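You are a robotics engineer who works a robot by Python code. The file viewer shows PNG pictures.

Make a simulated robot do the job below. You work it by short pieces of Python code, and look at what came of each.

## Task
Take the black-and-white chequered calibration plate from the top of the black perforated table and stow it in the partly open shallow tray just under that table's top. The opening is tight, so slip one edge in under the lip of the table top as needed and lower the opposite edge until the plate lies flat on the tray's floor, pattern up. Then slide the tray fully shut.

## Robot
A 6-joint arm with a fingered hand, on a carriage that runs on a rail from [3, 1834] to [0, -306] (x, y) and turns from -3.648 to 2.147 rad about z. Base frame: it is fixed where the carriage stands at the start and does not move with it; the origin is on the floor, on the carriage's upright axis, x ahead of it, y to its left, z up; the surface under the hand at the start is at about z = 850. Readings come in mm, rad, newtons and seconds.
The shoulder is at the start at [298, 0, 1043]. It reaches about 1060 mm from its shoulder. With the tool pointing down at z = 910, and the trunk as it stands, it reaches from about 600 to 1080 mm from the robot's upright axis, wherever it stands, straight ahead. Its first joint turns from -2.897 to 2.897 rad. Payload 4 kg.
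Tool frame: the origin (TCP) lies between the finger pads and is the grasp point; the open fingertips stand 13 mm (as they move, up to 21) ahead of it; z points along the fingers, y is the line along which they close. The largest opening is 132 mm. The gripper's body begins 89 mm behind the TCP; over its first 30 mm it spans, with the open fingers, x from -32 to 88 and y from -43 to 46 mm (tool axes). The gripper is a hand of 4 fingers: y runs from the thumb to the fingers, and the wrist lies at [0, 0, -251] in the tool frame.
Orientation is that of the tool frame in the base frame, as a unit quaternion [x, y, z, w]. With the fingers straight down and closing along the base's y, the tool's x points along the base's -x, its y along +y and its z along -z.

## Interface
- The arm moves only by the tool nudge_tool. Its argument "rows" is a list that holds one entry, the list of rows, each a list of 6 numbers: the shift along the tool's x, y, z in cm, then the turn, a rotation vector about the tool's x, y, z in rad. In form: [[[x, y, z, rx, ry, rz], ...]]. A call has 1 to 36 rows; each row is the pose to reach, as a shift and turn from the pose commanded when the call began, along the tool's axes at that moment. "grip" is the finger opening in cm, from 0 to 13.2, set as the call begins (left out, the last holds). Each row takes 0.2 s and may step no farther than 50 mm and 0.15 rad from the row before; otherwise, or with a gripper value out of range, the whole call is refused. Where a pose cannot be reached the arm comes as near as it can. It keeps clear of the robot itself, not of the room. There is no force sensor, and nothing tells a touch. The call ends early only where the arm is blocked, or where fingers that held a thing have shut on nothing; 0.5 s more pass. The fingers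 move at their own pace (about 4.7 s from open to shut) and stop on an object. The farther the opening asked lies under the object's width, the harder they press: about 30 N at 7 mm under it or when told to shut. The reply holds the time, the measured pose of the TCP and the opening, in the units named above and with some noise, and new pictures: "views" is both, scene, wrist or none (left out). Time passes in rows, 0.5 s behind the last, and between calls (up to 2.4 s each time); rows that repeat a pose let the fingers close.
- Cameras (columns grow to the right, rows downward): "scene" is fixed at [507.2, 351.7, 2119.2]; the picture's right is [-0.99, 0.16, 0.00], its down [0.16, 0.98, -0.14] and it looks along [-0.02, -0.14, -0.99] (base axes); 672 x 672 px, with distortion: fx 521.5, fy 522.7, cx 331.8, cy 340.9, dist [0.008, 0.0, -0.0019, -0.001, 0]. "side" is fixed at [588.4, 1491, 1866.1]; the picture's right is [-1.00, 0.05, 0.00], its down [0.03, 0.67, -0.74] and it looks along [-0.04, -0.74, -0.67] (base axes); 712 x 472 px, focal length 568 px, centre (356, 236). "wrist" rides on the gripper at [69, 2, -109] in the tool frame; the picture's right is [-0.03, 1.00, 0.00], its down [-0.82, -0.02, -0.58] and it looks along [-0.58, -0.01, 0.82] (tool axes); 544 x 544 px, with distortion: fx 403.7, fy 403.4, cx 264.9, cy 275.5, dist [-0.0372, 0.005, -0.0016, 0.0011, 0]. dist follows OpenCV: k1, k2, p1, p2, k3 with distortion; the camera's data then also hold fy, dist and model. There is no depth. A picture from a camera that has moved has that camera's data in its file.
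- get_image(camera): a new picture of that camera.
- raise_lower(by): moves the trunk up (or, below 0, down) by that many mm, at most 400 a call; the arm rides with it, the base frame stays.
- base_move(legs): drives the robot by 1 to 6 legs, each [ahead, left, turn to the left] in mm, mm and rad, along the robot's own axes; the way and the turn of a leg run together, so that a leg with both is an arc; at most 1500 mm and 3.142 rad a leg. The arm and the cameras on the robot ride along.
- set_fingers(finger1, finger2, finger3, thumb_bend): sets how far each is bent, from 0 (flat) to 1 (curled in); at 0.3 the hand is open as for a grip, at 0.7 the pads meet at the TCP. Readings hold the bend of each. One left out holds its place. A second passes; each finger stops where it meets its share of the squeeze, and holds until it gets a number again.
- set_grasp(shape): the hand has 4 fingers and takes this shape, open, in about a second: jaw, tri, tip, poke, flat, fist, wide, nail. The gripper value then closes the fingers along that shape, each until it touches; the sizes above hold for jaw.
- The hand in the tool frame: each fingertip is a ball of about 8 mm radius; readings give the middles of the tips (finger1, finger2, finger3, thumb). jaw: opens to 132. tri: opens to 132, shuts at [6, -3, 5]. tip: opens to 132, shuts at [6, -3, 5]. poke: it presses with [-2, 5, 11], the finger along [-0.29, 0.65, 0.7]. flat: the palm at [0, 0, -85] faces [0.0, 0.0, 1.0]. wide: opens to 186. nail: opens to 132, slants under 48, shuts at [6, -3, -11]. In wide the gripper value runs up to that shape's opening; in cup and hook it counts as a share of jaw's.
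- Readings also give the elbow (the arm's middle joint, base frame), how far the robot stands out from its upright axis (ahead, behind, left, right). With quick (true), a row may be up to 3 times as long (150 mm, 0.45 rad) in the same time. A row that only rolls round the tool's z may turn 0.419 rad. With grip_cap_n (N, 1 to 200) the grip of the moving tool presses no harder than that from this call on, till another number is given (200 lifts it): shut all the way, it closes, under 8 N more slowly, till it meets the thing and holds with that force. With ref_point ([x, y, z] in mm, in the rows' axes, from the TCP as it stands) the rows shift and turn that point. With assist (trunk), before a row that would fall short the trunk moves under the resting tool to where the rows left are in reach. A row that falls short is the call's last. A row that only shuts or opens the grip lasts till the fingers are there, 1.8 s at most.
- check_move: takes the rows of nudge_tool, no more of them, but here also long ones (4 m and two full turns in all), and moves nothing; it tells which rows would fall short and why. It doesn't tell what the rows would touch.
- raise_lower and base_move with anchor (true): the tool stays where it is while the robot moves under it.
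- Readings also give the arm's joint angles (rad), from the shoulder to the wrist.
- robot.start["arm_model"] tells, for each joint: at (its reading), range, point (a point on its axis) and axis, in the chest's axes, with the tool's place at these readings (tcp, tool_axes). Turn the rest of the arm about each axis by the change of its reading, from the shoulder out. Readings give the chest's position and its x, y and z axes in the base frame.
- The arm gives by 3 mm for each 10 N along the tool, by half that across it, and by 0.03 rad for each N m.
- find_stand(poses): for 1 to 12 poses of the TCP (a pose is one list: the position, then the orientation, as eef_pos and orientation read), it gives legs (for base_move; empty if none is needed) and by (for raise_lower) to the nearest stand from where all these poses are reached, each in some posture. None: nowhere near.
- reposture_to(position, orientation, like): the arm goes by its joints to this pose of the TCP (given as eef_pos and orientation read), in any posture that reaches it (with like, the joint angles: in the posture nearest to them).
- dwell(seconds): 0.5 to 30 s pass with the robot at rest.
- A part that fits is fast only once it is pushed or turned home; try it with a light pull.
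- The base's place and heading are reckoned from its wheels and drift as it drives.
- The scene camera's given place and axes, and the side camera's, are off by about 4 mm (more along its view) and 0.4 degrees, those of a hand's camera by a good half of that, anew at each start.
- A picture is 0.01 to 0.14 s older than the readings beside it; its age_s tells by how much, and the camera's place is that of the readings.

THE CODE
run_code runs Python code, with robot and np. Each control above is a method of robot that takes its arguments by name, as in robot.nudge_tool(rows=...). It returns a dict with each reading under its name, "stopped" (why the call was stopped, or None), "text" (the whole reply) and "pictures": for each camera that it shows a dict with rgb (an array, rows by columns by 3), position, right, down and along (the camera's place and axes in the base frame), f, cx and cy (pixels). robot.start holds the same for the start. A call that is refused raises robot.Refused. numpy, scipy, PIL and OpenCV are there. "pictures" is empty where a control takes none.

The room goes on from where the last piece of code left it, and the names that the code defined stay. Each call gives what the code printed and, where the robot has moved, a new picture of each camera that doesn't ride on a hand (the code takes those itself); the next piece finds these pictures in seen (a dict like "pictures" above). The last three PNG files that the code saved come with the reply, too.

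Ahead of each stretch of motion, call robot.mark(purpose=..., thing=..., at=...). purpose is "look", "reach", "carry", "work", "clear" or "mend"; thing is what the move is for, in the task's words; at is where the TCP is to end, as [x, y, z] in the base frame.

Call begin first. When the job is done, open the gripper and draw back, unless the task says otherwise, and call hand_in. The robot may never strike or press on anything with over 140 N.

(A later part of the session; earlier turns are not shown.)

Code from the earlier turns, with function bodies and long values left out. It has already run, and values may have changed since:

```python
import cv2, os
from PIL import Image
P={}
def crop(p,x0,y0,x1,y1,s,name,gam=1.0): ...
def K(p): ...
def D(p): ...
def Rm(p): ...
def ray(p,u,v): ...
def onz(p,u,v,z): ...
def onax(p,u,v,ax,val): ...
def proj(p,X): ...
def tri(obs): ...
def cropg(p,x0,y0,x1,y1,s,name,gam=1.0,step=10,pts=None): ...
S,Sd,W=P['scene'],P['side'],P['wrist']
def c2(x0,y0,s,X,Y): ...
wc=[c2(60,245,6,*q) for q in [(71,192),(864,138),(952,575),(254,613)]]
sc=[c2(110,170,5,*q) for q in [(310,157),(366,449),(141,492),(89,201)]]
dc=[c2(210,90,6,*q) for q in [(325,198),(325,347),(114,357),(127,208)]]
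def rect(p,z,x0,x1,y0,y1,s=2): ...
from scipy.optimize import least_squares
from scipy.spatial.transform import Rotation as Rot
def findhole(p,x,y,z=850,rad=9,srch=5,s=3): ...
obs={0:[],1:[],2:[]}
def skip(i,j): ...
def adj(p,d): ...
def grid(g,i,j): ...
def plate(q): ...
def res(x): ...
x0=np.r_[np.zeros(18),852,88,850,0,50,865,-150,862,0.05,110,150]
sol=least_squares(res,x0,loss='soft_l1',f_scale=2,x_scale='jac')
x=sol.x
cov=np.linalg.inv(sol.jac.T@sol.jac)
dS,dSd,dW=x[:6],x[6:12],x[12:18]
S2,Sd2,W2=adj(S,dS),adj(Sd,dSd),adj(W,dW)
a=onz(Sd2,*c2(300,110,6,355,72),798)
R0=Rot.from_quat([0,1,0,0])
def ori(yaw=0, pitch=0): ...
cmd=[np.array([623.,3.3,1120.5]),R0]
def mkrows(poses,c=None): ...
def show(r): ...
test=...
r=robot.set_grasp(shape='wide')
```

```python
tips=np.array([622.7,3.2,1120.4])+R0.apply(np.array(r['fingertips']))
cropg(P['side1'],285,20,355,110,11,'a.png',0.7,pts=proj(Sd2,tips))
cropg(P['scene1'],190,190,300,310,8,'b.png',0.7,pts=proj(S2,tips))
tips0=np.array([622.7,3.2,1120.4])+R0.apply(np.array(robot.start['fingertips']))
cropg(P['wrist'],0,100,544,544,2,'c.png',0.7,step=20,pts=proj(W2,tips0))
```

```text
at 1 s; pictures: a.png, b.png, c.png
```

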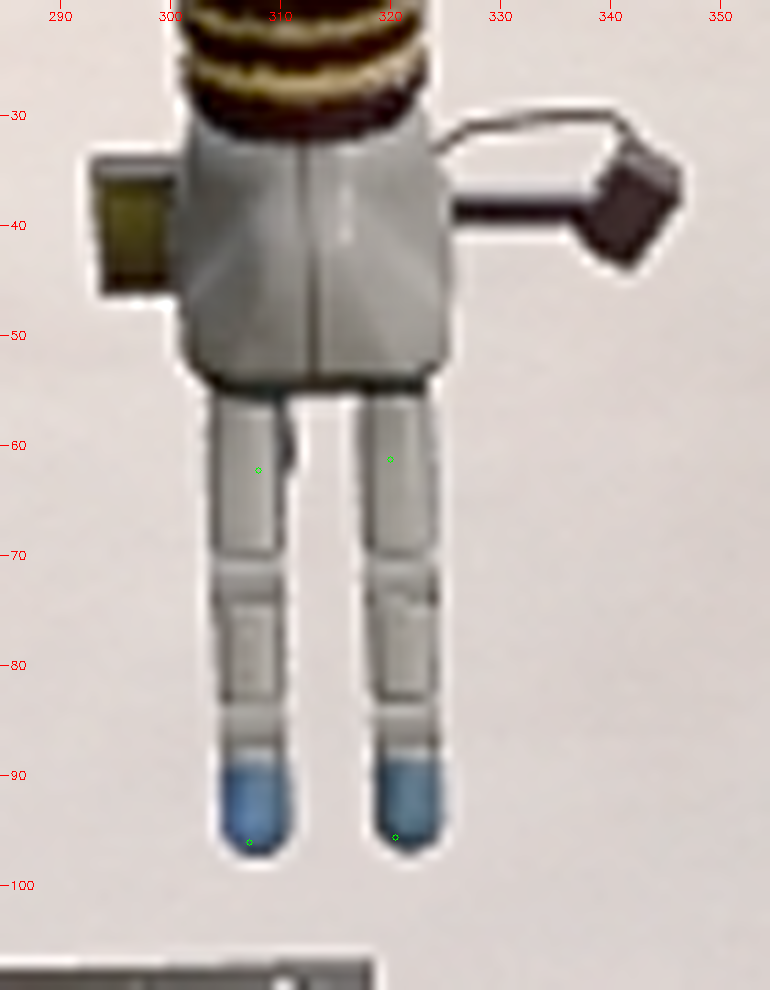

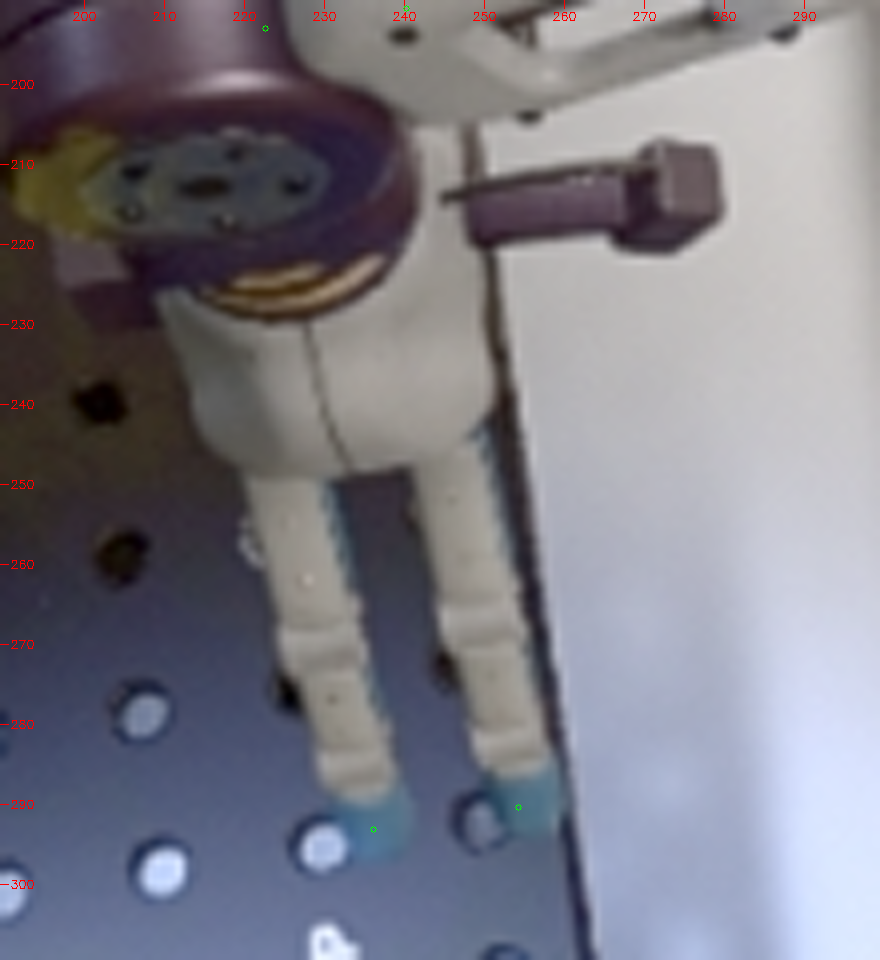

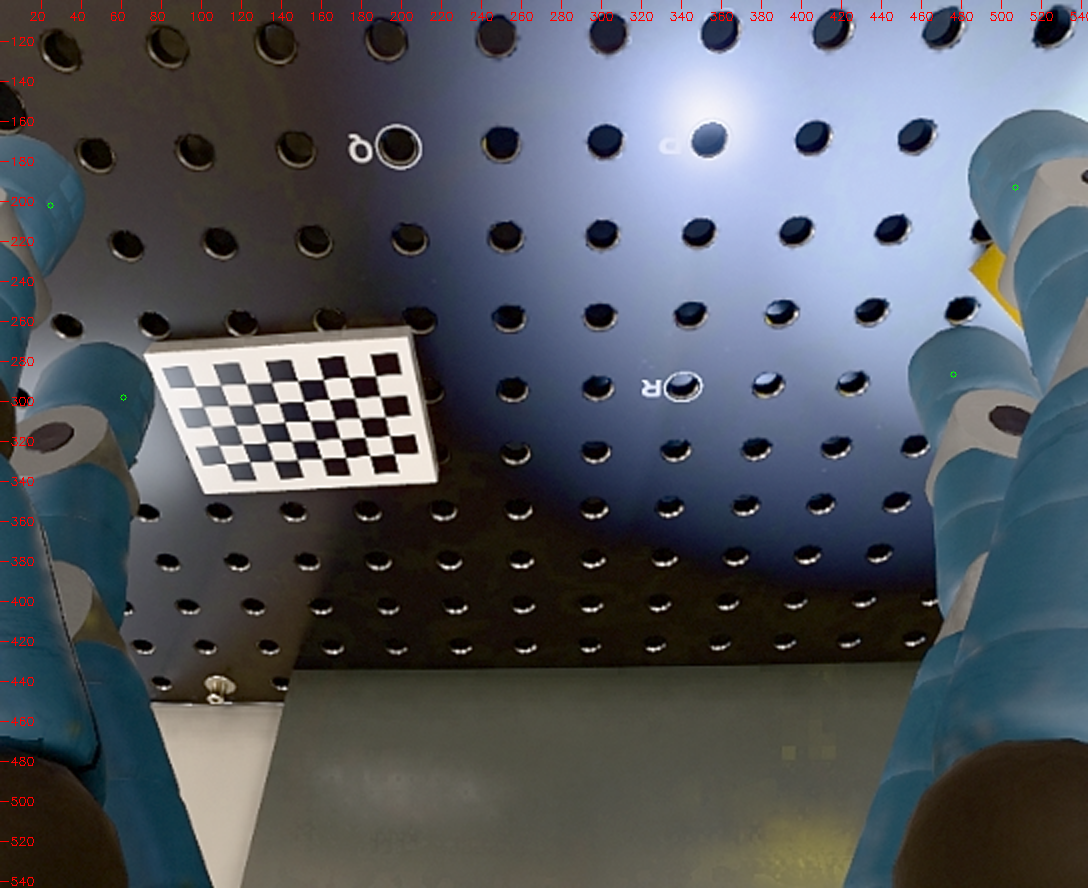

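```python
T0=np.array([622.7,3.2,1120.4])
for xx in (-10,-9):
  for q in [(50,437),(1012,420)]:
    print(xx,R0.inv().apply(onax(W2,*c2(0,100,2,*q),0,622.7-xx)-T0))
print(R0.inv().apply(onax(W2,*c2(0,100,2,1105,176),0,622.7-26.5)-T0))
for a,b in [((400,575),(485,630)),((405,722),(510,755)),((408,818),(528,800))]:
    u,v=c2(285,20,11,*a)
    X,e=tri([(Sd2,u-1,v+1.7),(S2,*c2(190,190,8,*b))]);print(R0.inv().apply(X-T0),e)
# hand body extents
for n,a in [('box top',(91,168)),('box bot',(100,290)),('cam low',(628,265)),('cam out',(682,195))]:
    u,v=c2(285,20,11,*a);print(n,R0.inv().apply(onax(Sd2,u-1,v+1.7,1,3+8)-T0))
# platform
for a,b in [((322,420),(342,350)),((353,607),(385,614)),((565,600),(548,590))]:
    print('platform',tri([(Sd2,*c2(280,0,3,*a)),(S2,*c2(170,40,2,*b))]))
print('mast',tri([(Sd2,*c2(280,0,3,527,592)),(S2,*c2(170,40,2,515,583))]))
print(robot.find_stand(poses=[[*p,*R.as_quat()] for p,R in test])['text'])
```

```text
-10 [-10.   -73.88 -16.17]
-10 [-10.    71.59 -16.31]
-9 [ -9.   -72.92 -17.33]
-9 [ -9.    70.7  -17.48]
[ 26.5   74.71 -11.09]
[ 18.81  71.55 -60.13] [1.2, 1.2]
[ 18.33  94.65 -33.51] [0.7, 0.7]
[ 18.51 100.31 -11.  ] [1.1, 1.1]
box top [ -53.26    7.8  -135.38]
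box bot [ -53.22    7.8  -105.01]
cam low [  75.44    7.8  -108.87]
cam out [  88.76    7.8  -126.14]
platform (array([ 391.4 , -132.57,  838.9 ]), [1.5, 1.5])
platform (array([393.87, 212.87, 847.91]), [2.4, 2.4])
platform (array([189.36, 214.76, 850.33]), [1.9, 1.9])
mast (array([225.77, 199.98, 849.56]), [0.3, 0.3])
legs: []
by: 100.0
at 1 s; pictures: scene, side
```

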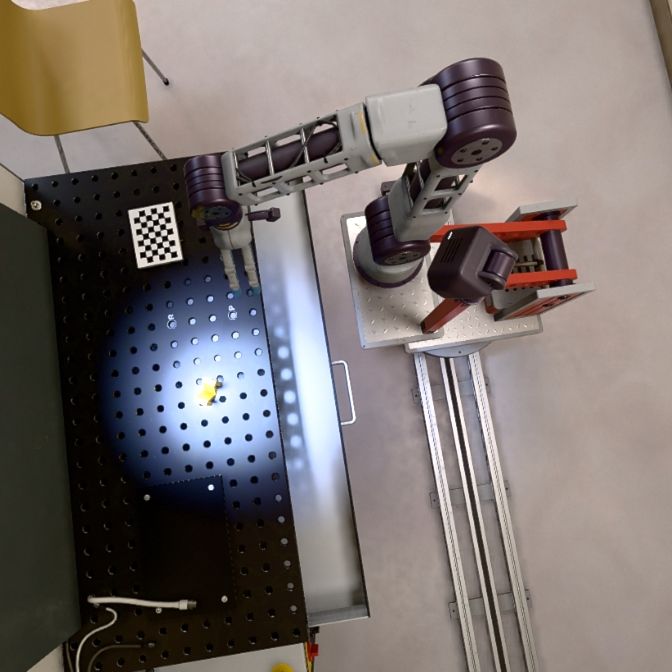

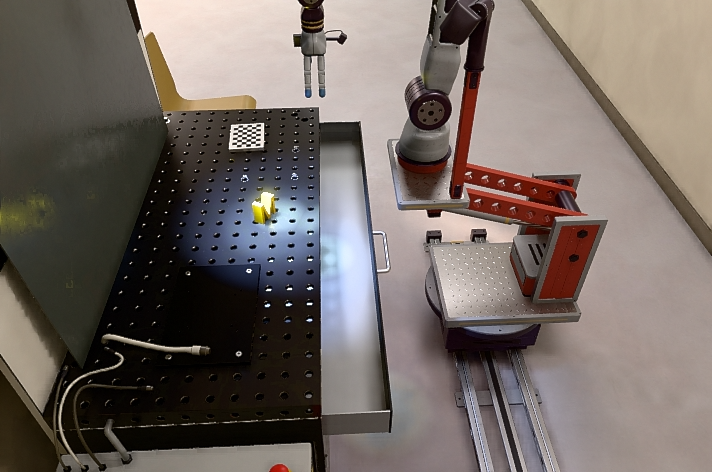

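```python
for y in (330,345,360):
  for pt,yw in ((0,0),(-.1,0),(0,-.4),(0,-1.57)):
    t2=test[:7]+[([549,320,850],ori()),([392,y,845],ori(yw,pt)),([392,y,755],ori(yw,pt)),([480,y,755],Rot.from_rotvec([0,-.15,0])*ori(yw,0)),([560,y,755],Rot.from_rotvec([0,-.35,0])*ori(yw,0))]
    print(y,pt,yw,robot.check_move(rows=[mkrows(t2)])['text'].split('\n')[0])
```

```text
330 0 0 would fall short: row 9, 10, 11, 12 (row 9: the arm would meet the robot's body; short by 52.0 mm and 0.0 rad; another posture of the arm reaches the last pose; with assist the robot looks for a place from which the rows are in reach)
330 -0.1 0 would fall short: row 9, 10, 11, 12 (row 9: the arm would meet the robot's body; short by 34.0 mm and 0.017 rad; another posture of the arm reaches the last pose; with assist the robot looks for a place from which the rows are in reach)
330 0 -0.4 would fall short: row 9, 10, 11, 12 (row 9: the arm would meet the robot's body; short by 52.0 mm and 0.14 rad; another posture of the arm reaches the last pose; with assist the robot looks for a place from which the rows are in reach)
330 0 -1.57 would fall short: row 9, 10, 11, 12 (row 9: the arm would meet the robot's body; short by 54.0 mm and 0.541 rad; another posture of the arm reaches the last pose; with assist the robot looks for a place from which the rows are in reach)
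345 0 0 would fall short: row 9, 10, 11, 12 (row 9: the arm would meet the robot's body; short by 60.0 mm and 0.0 rad; another posture of the arm reaches the last pose; with assist the robot looks for a place from which the rows are in reach)
345 -0.1 0 would fall short: row 9, 10, 11, 12 (row 9: the arm would meet the robot's body; short by 44.0 mm and 0.017 rad; another posture of the arm reaches the last pose; with assist the robot looks for a place from which the rows are in reach)
345 0 -0.4 would fall short: row 9, 10, 11, 12 (row 9: the arm would meet the robot's body; short by 60.0 mm and 0.157 rad; another posture of the arm reaches the last pose; with assist the robot looks for a place from which the rows are in reach)
345 0 -1.57 would fall short: row 9, 10, 11, 12 (row 9: the arm would meet the robot's body; short by 61.0 mm and 0.611 rad; another posture of the arm reaches the last pose; with assist the robot looks for a place from which the rows are in reach)
360 0 0 would fall short: row 9, 10, 11, 12 (row 9: the arm would meet the robot's body; short by 67.0 mm and 0.0 rad; another posture of the arm reaches the last pose; with assist the robot looks for a place from which the rows are in reach)
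360 -0.1 0 would fall short: row 9, 10, 11, 12 (row 9: the arm would meet the robot's body; short by 54.0 mm and 0.017 rad; another posture of the arm reaches the last pose; with assist the robot looks for a place from which the rows are in reach)
360 0 -0.4 would fall short: row 9, 10, 11, 12 (row 9: the arm would meet the robot's body; short by 67.0 mm and 0.175 rad; another posture of the arm reaches the last pose; with assist the robot looks for a place from which the rows are in reach)
360 0 -1.57 would fall short: row 9, 10, 11, 12 (row 9: the arm would meet the robot's body; short by 68.0 mm and 0.663 rad; another posture of the arm reaches the last pose; with assist the robot looks for a place from which the rows are in reach)
at 1 s; pictures: scene, side
```

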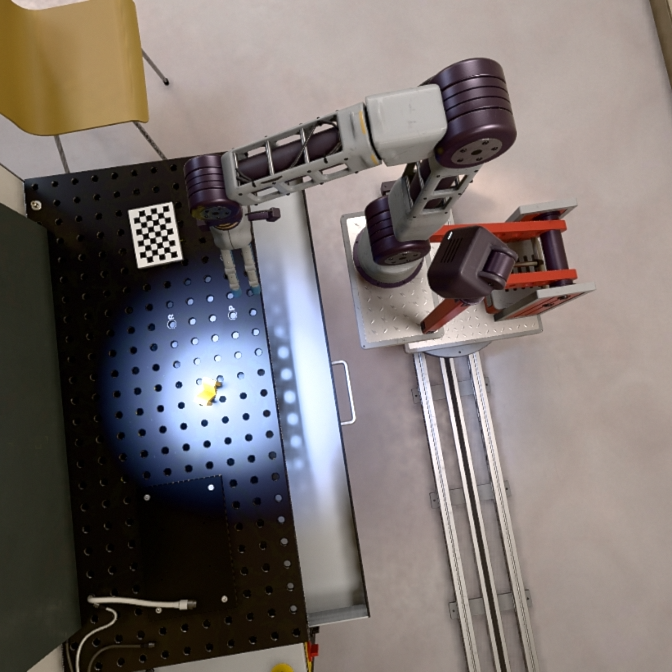

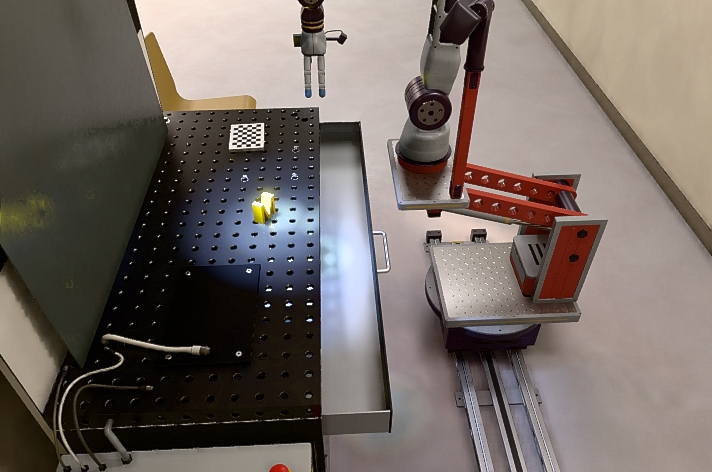

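```python
for pt in (0,.15,.25,.35):
    t2=[([549,280,725],ori()),([392,312,830],ori(0,pt)),([392,312,745],ori(0,pt)),([480,312,745],ori(0,pt)),([565,312,745],ori(0,.3))]
    print(pt,robot.find_stand(poses=[[*p,*R.as_quat()] for p,R in t2])['text'].replace('\n',' '))
```

```text
0 legs: [] by: 100.0
0.15 legs: [] by: 100.0
0.25 legs: [] by: 100.0
0.35 legs: [] by: 100.0
at 1 s; pictures: scene, side
```

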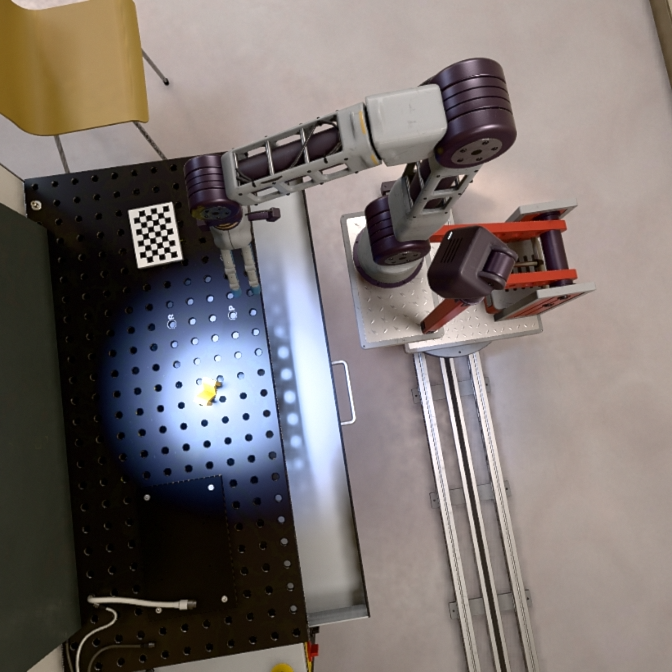

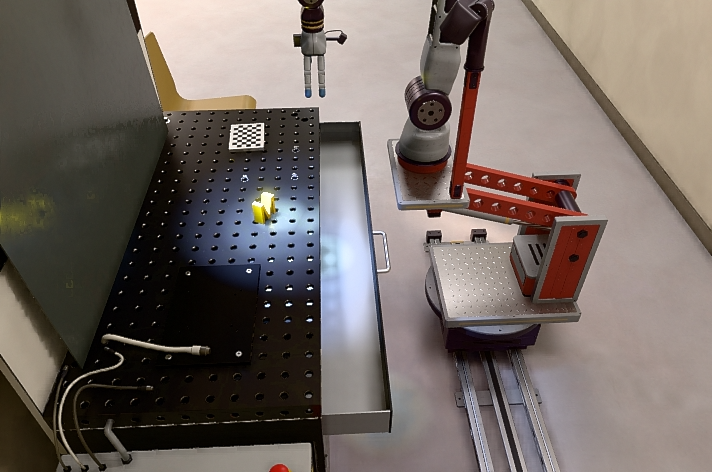

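```python
from scipy.spatial.transform import Slerp
from math import comb
def bez(ctrl,Rend,n,c=None):
    c=c or cmd
    pts=np.array([c[0]]+[np.array(q,float) for q in ctrl]);m=len(pts)-1
    tt=np.linspace(0,1,400)
    cur=sum(comb(m,i)*((1-tt)**(m-i)*tt**i)[:,None]*pts[i] for i in range(m+1))
    L=np.r_[0,np.cumsum(np.linalg.norm(np.diff(cur,axis=0),axis=1))]
    sl=Slerp([0,1],Rot.concatenate([c[1],Rend]))
    out=[]
    for k in range(1,n+1):
        s=0.25*k/n+0.75*(1-np.cos(np.pi*k/n))/2
        out.append((np.array([np.interp(s*L[-1],L,cur[:,a]) for a in range(3)]),sl(min(s,1))))
    return out
def go(poses,**kw):
    global cmd
    r=robot.nudge_tool(rows=[mkrows(poses)],**kw)
    cmd=[np.array(poses[-1][0],float),poses[-1][1]]
    if r['stopped']: print(r['text'])
    show(r);return r
robot.mark(purpose='reach',thing='chequered calibration plate',at=[857,-140,861])
r=go(bez([[800,-105,1030],[857,-140,915]],ori(.057),12),grip=17.2,views='wrist')
H=robot.get_image(camera='wrist')['pictures']['wrist'];H2=adj(H,dW)
cropg(H,0,0,544,544,2,'a.png',0.7,step=20,pts=proj(H2,plate(x[23:29])))
```

```text
stopped None
t 3.7
eef_pos [858.0, -140.0, 916.1]
orientation [-0.03, 1.0, -0.003, -0.001]
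gripper_width 172.2
bend [0.11, 0.11, 0.11, 0.0]
fingertips [[18.0, 93.9, -6.2], [-17.8, 94.4, -7.5], [-18.1, -93.5, -8.4], [18.9, -93.4, -8.5]]
joint angles [0.244, 0.572, 0.0, 1.695, -0.005, 0.878, -1.871]
chest position [298.4, 0.2, 1042.7]
at 4 s; pictures: scene, side, a.png
```

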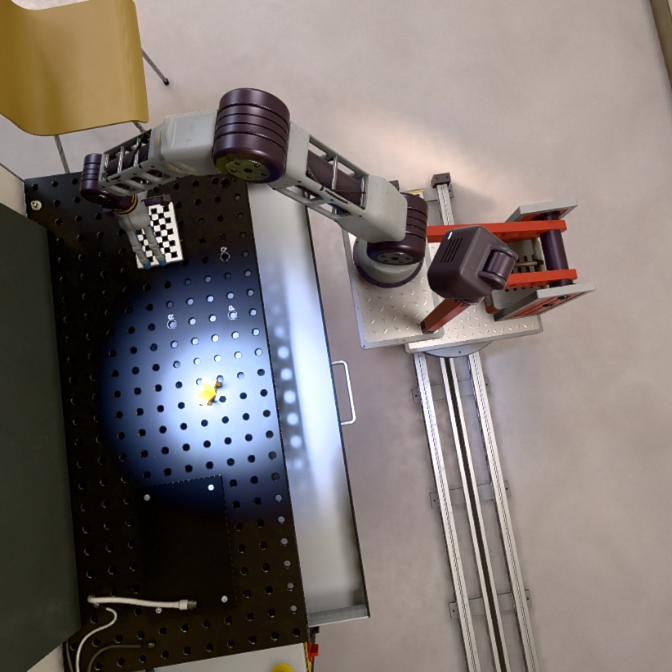

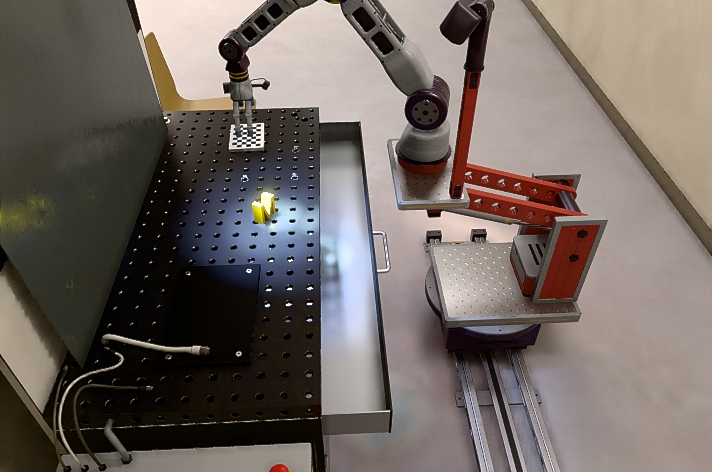

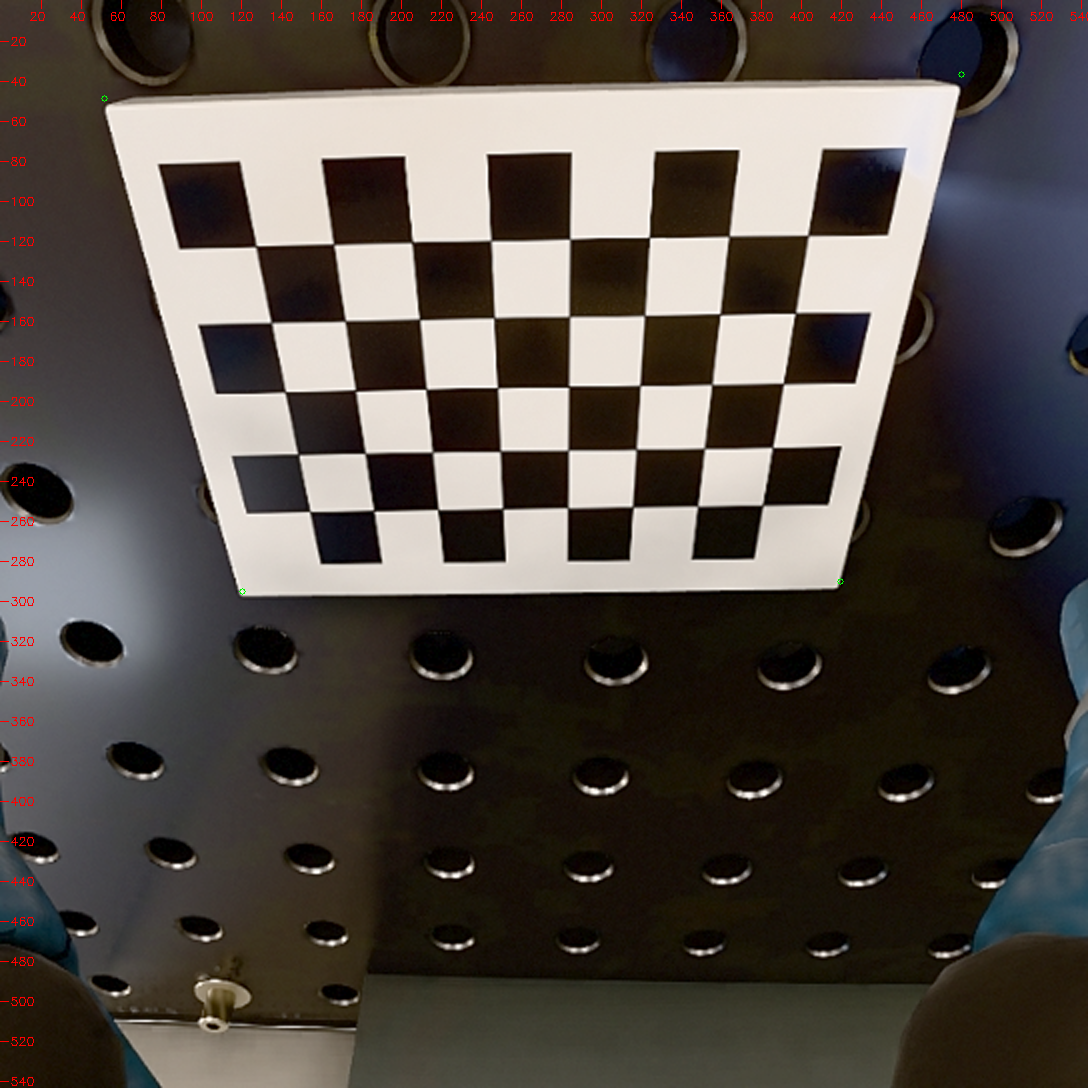

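```python
OBJ=np.array([[(i-2)*15,(j-3.5)*15,0] for i in range(5) for j in range(8)],float)
def platepose(p,c,R,win=6):
    uv=proj(p,c+R.apply(OBJ));ok=(uv>10).all(1)&(uv<534).all(1)
    g=cv2.cvtColor(p['rgb'],cv2.COLOR_RGB2GRAY)
    uv=cv2.cornerSubPix(g,uv[ok].astype(np.float32).reshape(-1,1,2),(win,win),(-1,-1),(3,50,.01))[:,0]
    f=lambda q:(proj(p,q[:3]+Rot.from_rotvec(q[3:]).apply(OBJ[ok]))-uv).ravel()
    s=least_squares(f,np.r_[c,R.as_rotvec()],loss='cauchy',x_scale='jac')
    return s.x[:3],Rot.from_rotvec(s.x[3:]),np.median(np.abs(s.fun)),ok.sum()
np.set_printoptions(precision=3)
for p,w in((H,8),(H2,8),(W,4),(W2,4)):
    c,R,e,n=platepose(p,np.array([858,-140,863.8]),Rot.from_rotvec([0,0,.057]),w);print(c,R.as_rotvec(),e,n)
ob=[]
for i in range(1,6):
    for j in range(-7,-1):
        if i==1 and -6<=j<=-3: continue
        g=grid(x[18:23],i,j);X,_=findhole(H2,g[0]+1,g[1],z=852,rad=9.5,srch=3);ob.append((i,j,*proj(H2,X)[0]))
ob=np.array(ob)
for p in(H,H2):
    s=least_squares(lambda g:(proj(p,grid([*g,50],ob[:,0],ob[:,1]))-ob[:,2:]).ravel(),x[18:22],loss='soft_l1',x_scale='jac');print(s.x,np.median(abs(s.fun)))
cropg(H,40,25,110,75,12,'a.png',0.7)
cropg(H,430,15,500,65,12,'b.png',0.7)
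cropg(H,0,200,544,544,2,'c.png',0.7,step=20,pts=ob[:,2:])
rs=[robot.get_image(camera='wrist') for _ in range(3)]
for q in rs: print(q.get('eef_pos'),q.get('orientation'),q['pictures']['wrist']['position'],q['pictures']['wrist']['along'])
```

```text
[ 858.51  -140.562  867.908] [0.001 0.001 0.052] 0.0571279174886854 40
[ 858.023 -140.5    865.767] [0.002 0.005 0.053] 0.0572796579151742 40
[ 858.391 -140.442  867.409] [0.    0.002 0.051] 0.06493963891364274 40
[ 857.187 -140.147  864.271] [0.    0.007 0.051] 0.06453452538656279 40
[847.277  86.397 856.086  -0.003] 0.16456155386633498
[846.639  86.498 853.272  -0.003] 0.1857874715606158
None None [ 789.3 -143.  1026.4] [ 0.575  0.017 -0.818]
None None [ 789.3 -143.  1026.4] [ 0.575  0.017 -0.818]
None None [ 789.3 -143.  1026.4] [ 0.575  0.017 -0.818]
at 4 s; pictures: a.png, b.png, c.png
```

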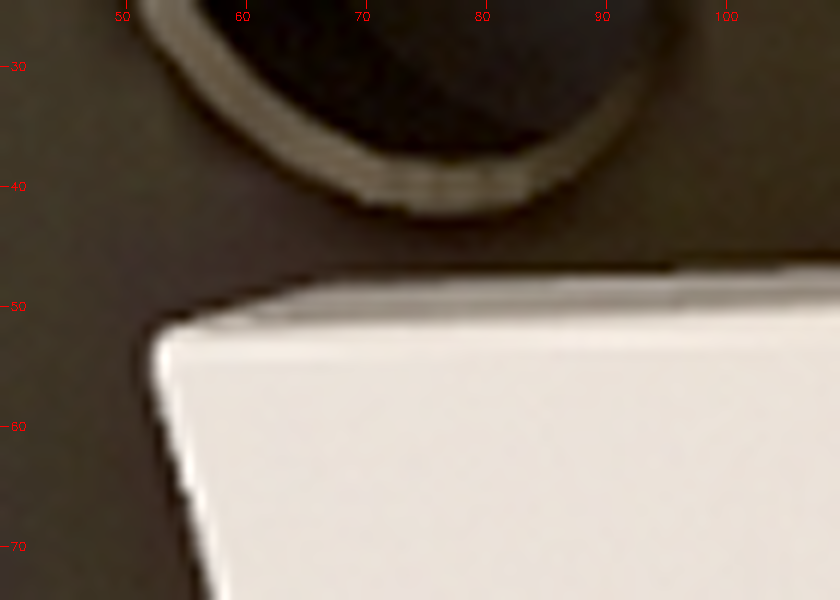

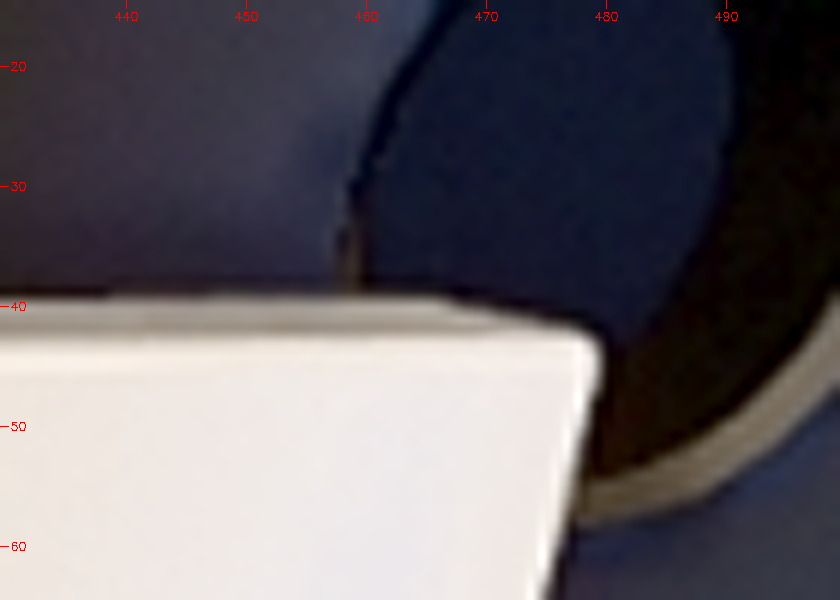

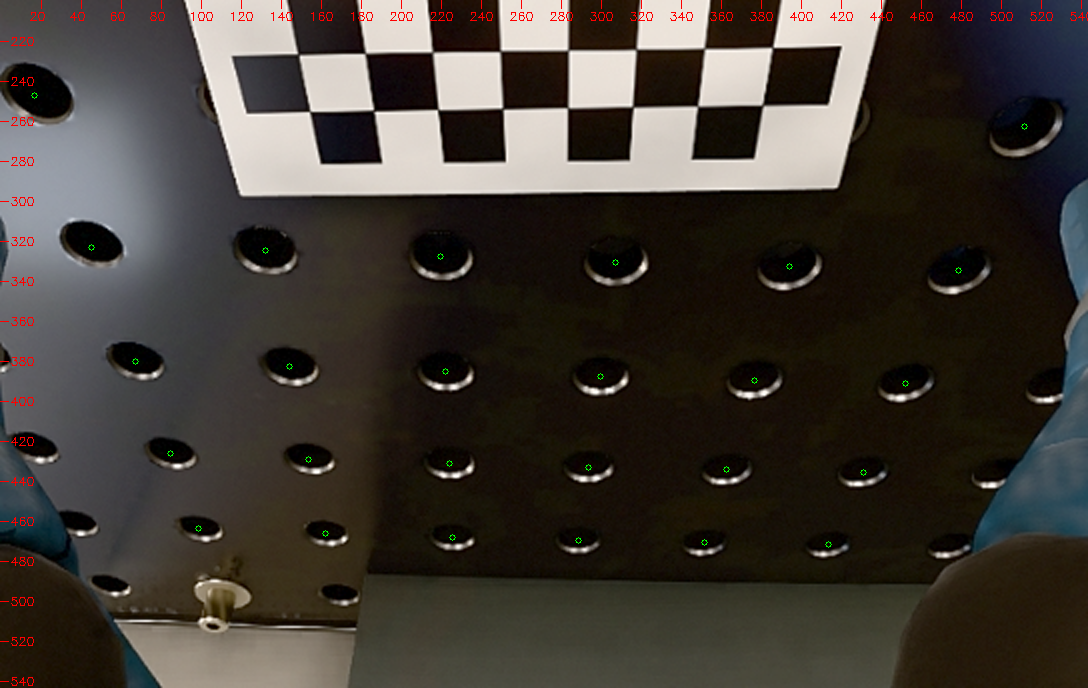

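```python
def ballpts(p,c,rad=8):
    d=c-p['position'];d/=np.linalg.norm(d);a=np.cross(d,[1,0,0]);a/=np.linalg.norm(a);b=np.cross(d,a)
    th=np.linspace(0,2*np.pi,30,endpoint=False)
    return proj(p,c+rad*(np.cos(th)[:,None]*a+np.sin(th)[:,None]*b))
tn=T0+R0.apply(np.array([[18,74,5.2],[-18,74,5.2],[-18,-74,5.2],[18,-74,5.2]]))
pts=np.vstack([ballpts(W,c) for c in tn])
cropg(W,0,150,120,350,5,'a.png',0.7,step=20,pts=pts)
cropg(W,424,140,544,340,5,'b.png',0.7,step=20,pts=pts)
print(R0.inv().apply(W['position']-T0))
```

```text
[  68.9    1.6 -109.9]
at 4 s; pictures: a.png, b.png
```

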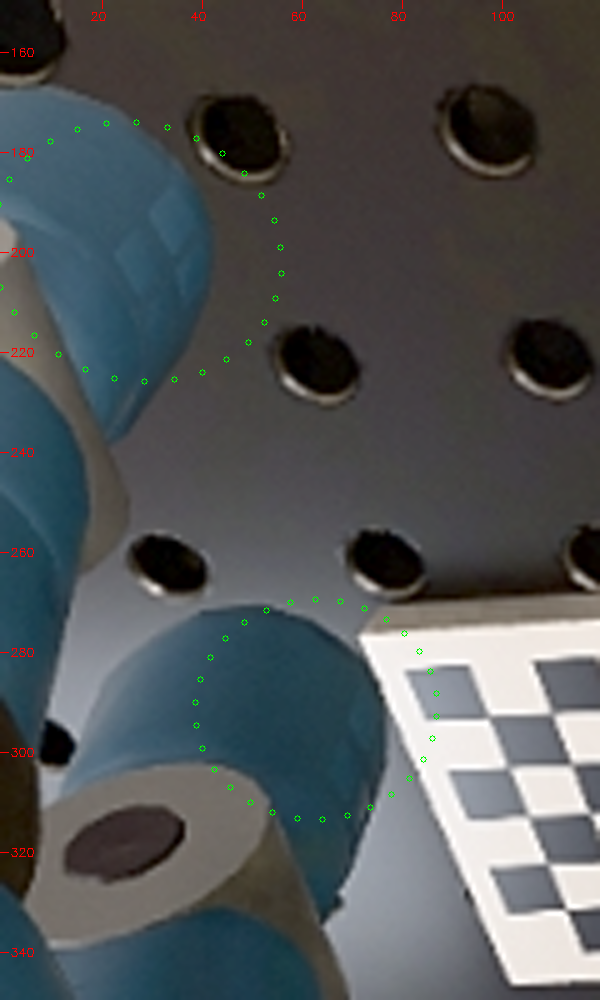

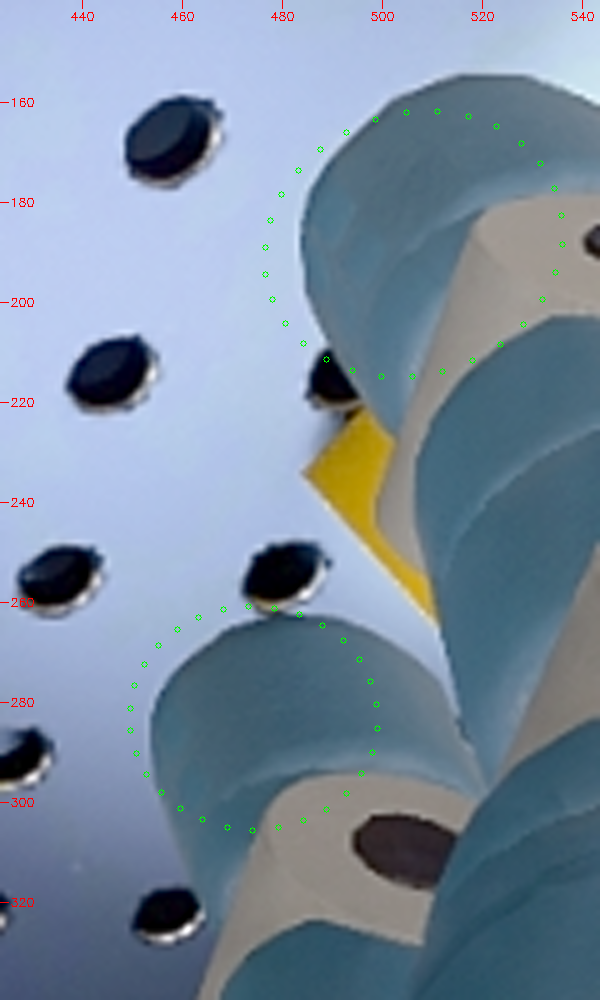

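```python
def wcal(p):
    q=dict(p);q['position']=p['position']+5.7*p['along']+1.0*p['right'];return q
def wpic(): return wcal(robot.get_image(camera='wrist')['pictures']['wrist'])
c,R,e,n=platepose(wcal(H),np.array([861.5,-139.5,863]),Rot.from_rotvec([0,0,.052]),8);print(c)
robot.mark(purpose='reach',thing='chequered calibration plate',at=[861,-139.5,858])
r=go(bez([[861,-139.5,857.5]],ori(.051),5),views='none')
r=go([tuple(cmd)],grip=14.3,views='none')
G=wpic()
c,R,e,n=platepose(G,c,R,9);print(c,R.as_rotvec(),e,n)
cropg(G,0,0,544,544,2,'a.png',0.7,step=20)
```

```text
[ 861.754 -139.467  863.242]
stopped None
t 5.2
eef_pos [861.6, -139.9, 856.3]
orientation [-0.026, 1.0, -0.002, -0.002]
gripper_width 172.2
bend [0.11, 0.11, 0.11, 0.0]
fingertips [[18.0, 93.9, -6.2], [-17.8, 94.4, -7.5], [-18.1, -93.5, -8.4], [18.9, -93.4, -8.5]]
joint angles [0.243, 0.663, 0.0, 1.717, -0.005, 0.764, -1.859]
chest position [298.4, 0.2, 1042.7]
stopped None
t 6.5
eef_pos [862.7, -140.4, 858.3]
orientation [-0.026, 1.0, -0.003, -0.001]
gripper_width 147.6
bend [0.25, 0.24, 0.25, 0.18]
fingertips [[18.0, 79.9, 1.5], [-18.1, 80.0, 1.1], [-18.2, -80.2, 1.5], [18.4, -80.5, 0.8]]
joint angles [0.241, 0.66, 0.0, 1.716, -0.007, 0.766, -1.859]
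chest position [298.3, 0.2, 1042.8]
[ 861.159 -139.974  862.409] [-0.006  0.008  0.049] 1.159090186074323 40
at 6 s; pictures: scene, side, a.png
```

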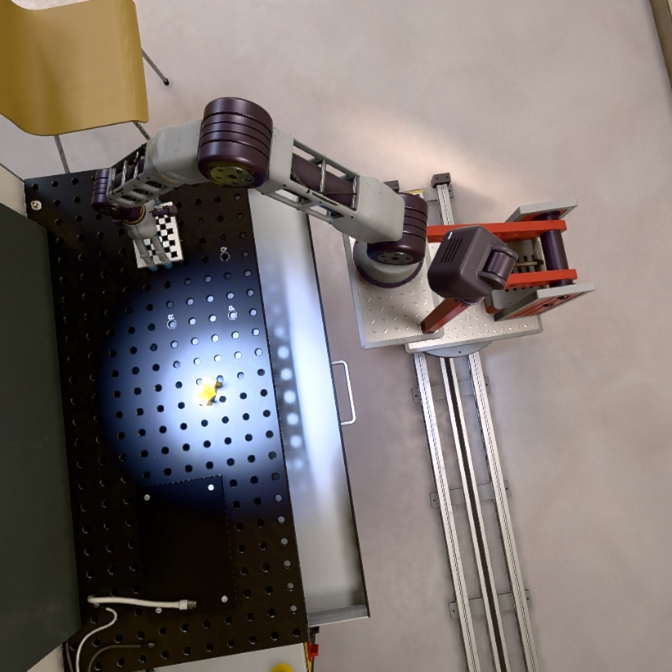

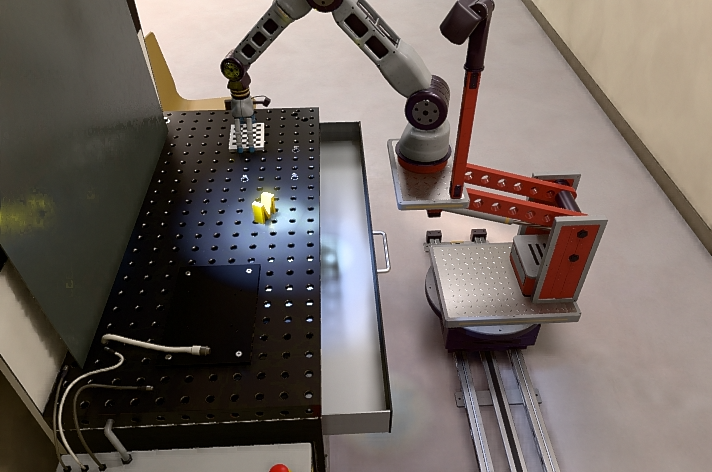

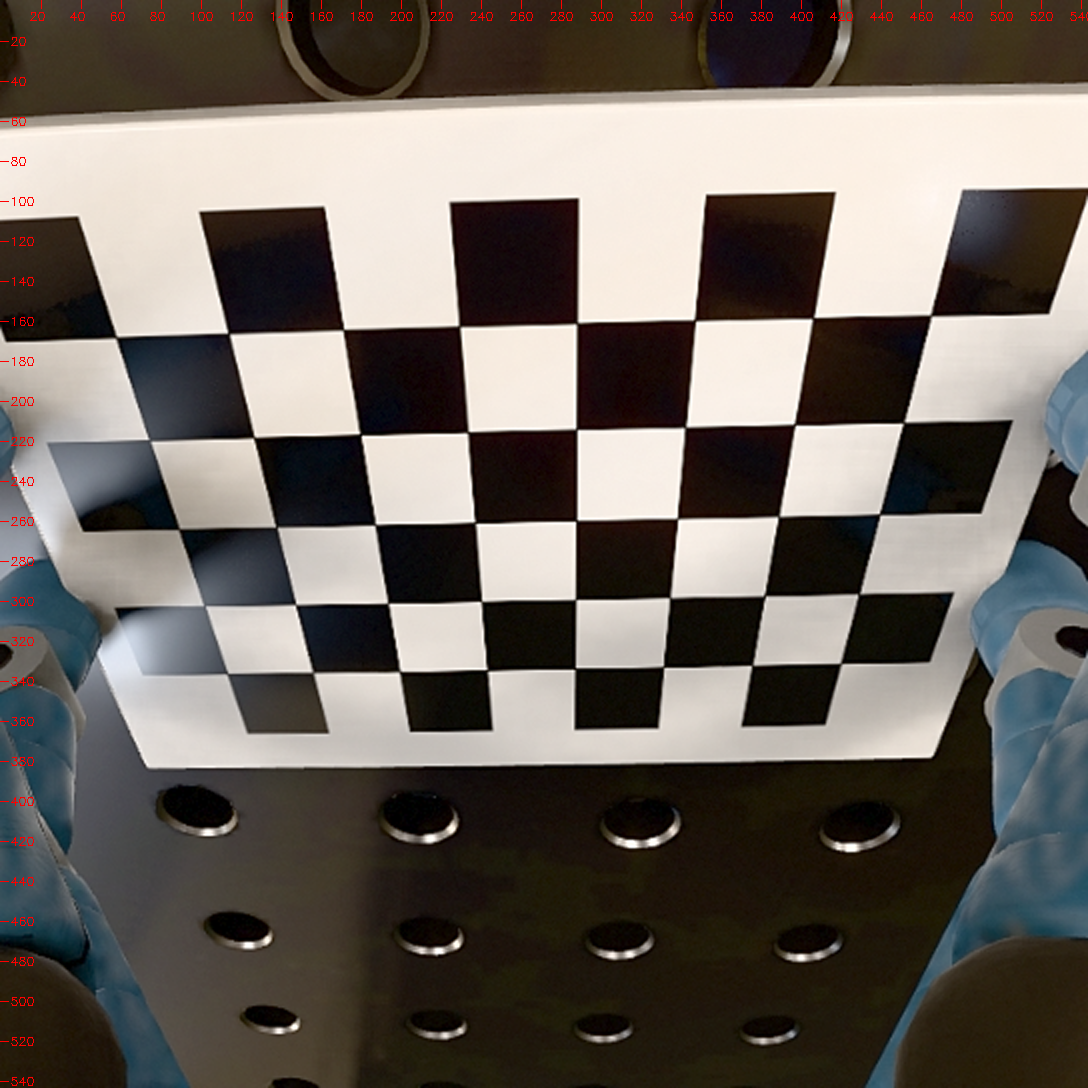

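```python
def inhand(p,r,c0,R0_):
    c,R=c0,R0_
    for w in(14,8): c,R,e,n=platepose(p,c,R,w)
    return c,R,e,Rm(p)@(c-p['position'])
c,R,e,cc0=inhand(G,r,c,R);print(c,R.as_rotvec(),e,cc0)
Rc0=Rot.from_matrix(Rm(G))*R
robot.mark(purpose='carry',thing='chequered calibration plate',at=[554,230,723])
r=robot.raise_lower(by=120);show(r);print(r['text'])
def held(p):
    Rp=Rot.from_matrix(Rm(p)).inv()
    c,R,e,cc=inhand(p,None,p['position']+Rp.apply(cc0),Rp*Rc0);print('plate',c,R.as_rotvec(),e,'slip',cc-cc0);return c,R
L=wpic();held(L)
cropg(L,0,0,544,544,1,'a.png',0.7,step=50)
```

```text
[ 861.14  -140.712  862.263] [-0.     0.     0.053] 0.07106587423959354 [ -0.705  -4.419 120.064]
stopped None
t 8.5
eef_pos [862.9, -139.4, 976.6]
orientation [-0.026, 1.0, -0.002, -0.002]
gripper_width 147.6
bend [0.25, 0.24, 0.24, 0.16]
fingertips [[18.0, 79.9, 1.5], [-18.1, 80.0, 1.1], [-18.8, -81.4, 0.1], [18.2, -81.0, 0.7]]
joint angles [0.222, 0.757, 0.0, 1.518, -0.005, 0.867, -1.84]
chest position [245.2, -0.3, 1160.4]
t: 8.5
eef_pos: [862.9, -139.4, 976.6]
orientation: [-0.026, 1.0, -0.002, -0.002]
gripper_width: 147.6
shape: wide
bend: [0.25, 0.24, 0.24, 0.16]
fingertips: [[18.0, 79.9, 1.5], [-18.1, 80.0, 1.1], [-18.8, -81.4, 0.1], [18.2, -81.0, 0.7]]
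joint angles: [0.222, 0.757, 0.0, 1.518, -0.005, 0.867, -1.84]
elbow: [557.9, -70.0, 1444.1]
trunk travel left (down, up): [-478.0, 150.0]
robot x, y, heading: [-2.7, -0.5, -0.0]
stands out: [919.0, 300.0, 2064.0, 536.0]
chest position: [245.2, -0.3, 1160.4]
chest axes: [[1.0, 0.0, 0.0], [0.0, 1.0, 0.0], [0.0, 0.0, 1.0]]
plate [ 861.663 -140.857  980.36 ] [ 0.001 -0.001  0.054] 0.05860475620070815 slip [-0.438 -0.133  0.215]
at 8 s; pictures: scene, side, a.png
```

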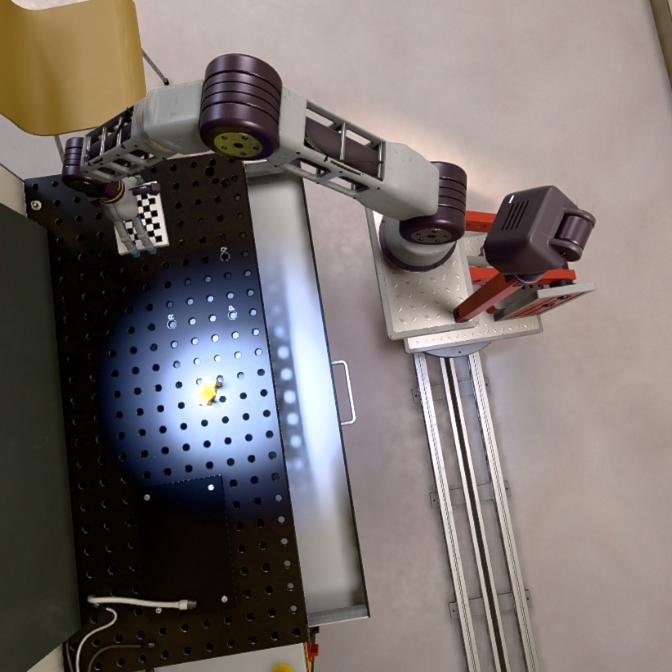

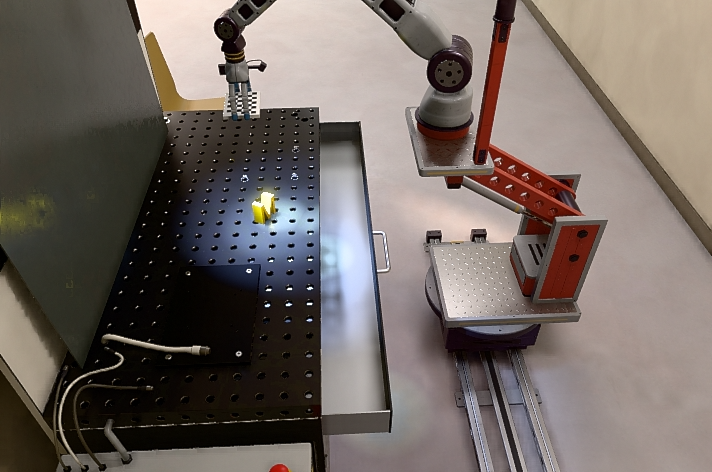

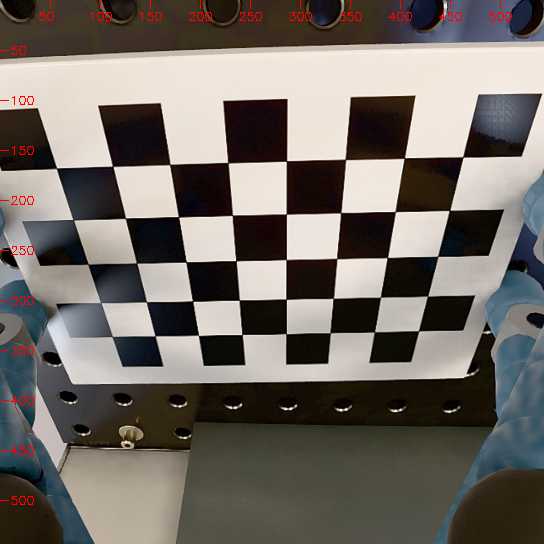

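```python
print(robot.check_move(rows=[[[0,0,0,0,0,0]]])['text'])
gT=np.array([850.3,86.8,850.5,-0.003,50])
def fitcam(p,o):
    o=np.array(o)
    f=lambda d:np.r_[((proj(adj(p,d),grid(gT,o[:,0],o[:,1]))-o[:,2:])/.4).ravel(),d[:3]/4,d[3:]/.007]
    return least_squares(f,np.zeros(6),loss='soft_l1',f_scale=2,x_scale='jac').x
dS,dSd=fitcam(S,obs[0]),fitcam(Sd,obs[1]);S2,Sd2=adj(S,dS),adj(Sd,dSd)
for v in (250,300,350,450,500,550):
    row=S['rgb'][v].astype(float).mean(1)
    u0=int(proj(S2,[481,onz(S2,330,v,797)[1],797])[0,0]);u=u0-8+np.argmin(row[u0-8:u0+9]);print(onz(S2,u,v,797))
for X,Y in [(100,191),(540,177),(1000,170)]: print('top edge',onz(wcal(W),*c2(0,0,2,X,Y),850.5))
X=tri([(S2,*c2(280,570,9,805,424)),(Sd2,*c2(290,370,9,912,373))]);print('tray corner top',X)
print('side wall bottom',onax(Sd2,*c2(290,370,9,888,558),1,X[0][1]))
print('handle',tri([(S2,*c2(260,330,8,680,258)),(Sd2,*c2(300,110,6,505,738))]),tri([(S2,*c2(260,330,8,750,727)),(Sd2,*c2(300,110,6,530,958))]))
cmd=[np.array([862.,-139.6,977.]),ori(.051)]
t2=[([650,50,960],ori(.02)),([554,230,880],ori()),([554,230,722],ori()),([554,230,840],ori()),([392,312,830],ori(0,.3)),([392,312,740],ori(0,.3)),([480,312,740],ori(0,.3)),([565,312,740],ori(0,.3))]
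print(robot.check_move(rows=[mkrows(t2)])['text'])
```

```text
every row is in reach
fingertips at the last pose, as now bent (base frame): [[839.0, -60.0, 977.0], [875.0, -59.0, 977.0], [884.0, -219.0, 978.0], [848.0, -221.0, 977.0]]
[480.328 -63.068 797.   ]
[479.989  71.821 797.   ]
[479.64  203.467 797.   ]
[481.374 456.877 797.   ]
[480.964 579.15  797.   ]
[482.949 698.028 797.   ]
top edge [ 624.544 -185.135  850.5  ]
top edge [625.282   7.805 850.5  ]
top edge [626.121 206.501 850.5  ]
tray corner top (array([481.747, 852.679, 796.374]), [0.1, 0.1])
side wall bottom [483.925 852.679 712.367]
handle (array([439.458, 235.389, 747.622]), [0.8, 0.8]) (array([441.707, 390.034, 749.533]), [0.4, 0.4])
would fall short: row 5, 6 (row 5: the arm can't take that pose from this posture; short by 154.0 mm and 0.262 rad; another posture of the arm reaches the last pose; with assist the robot looks for a place from which the rows are in reach)
fingertips at the last pose, as now bent (base frame): [[547.0, 392.0, 734.0], [582.0, 392.0, 745.0], [582.0, 231.0, 746.0], [548.0, 231.0, 734.0]]
at 8 s; pictures: scene, side
```

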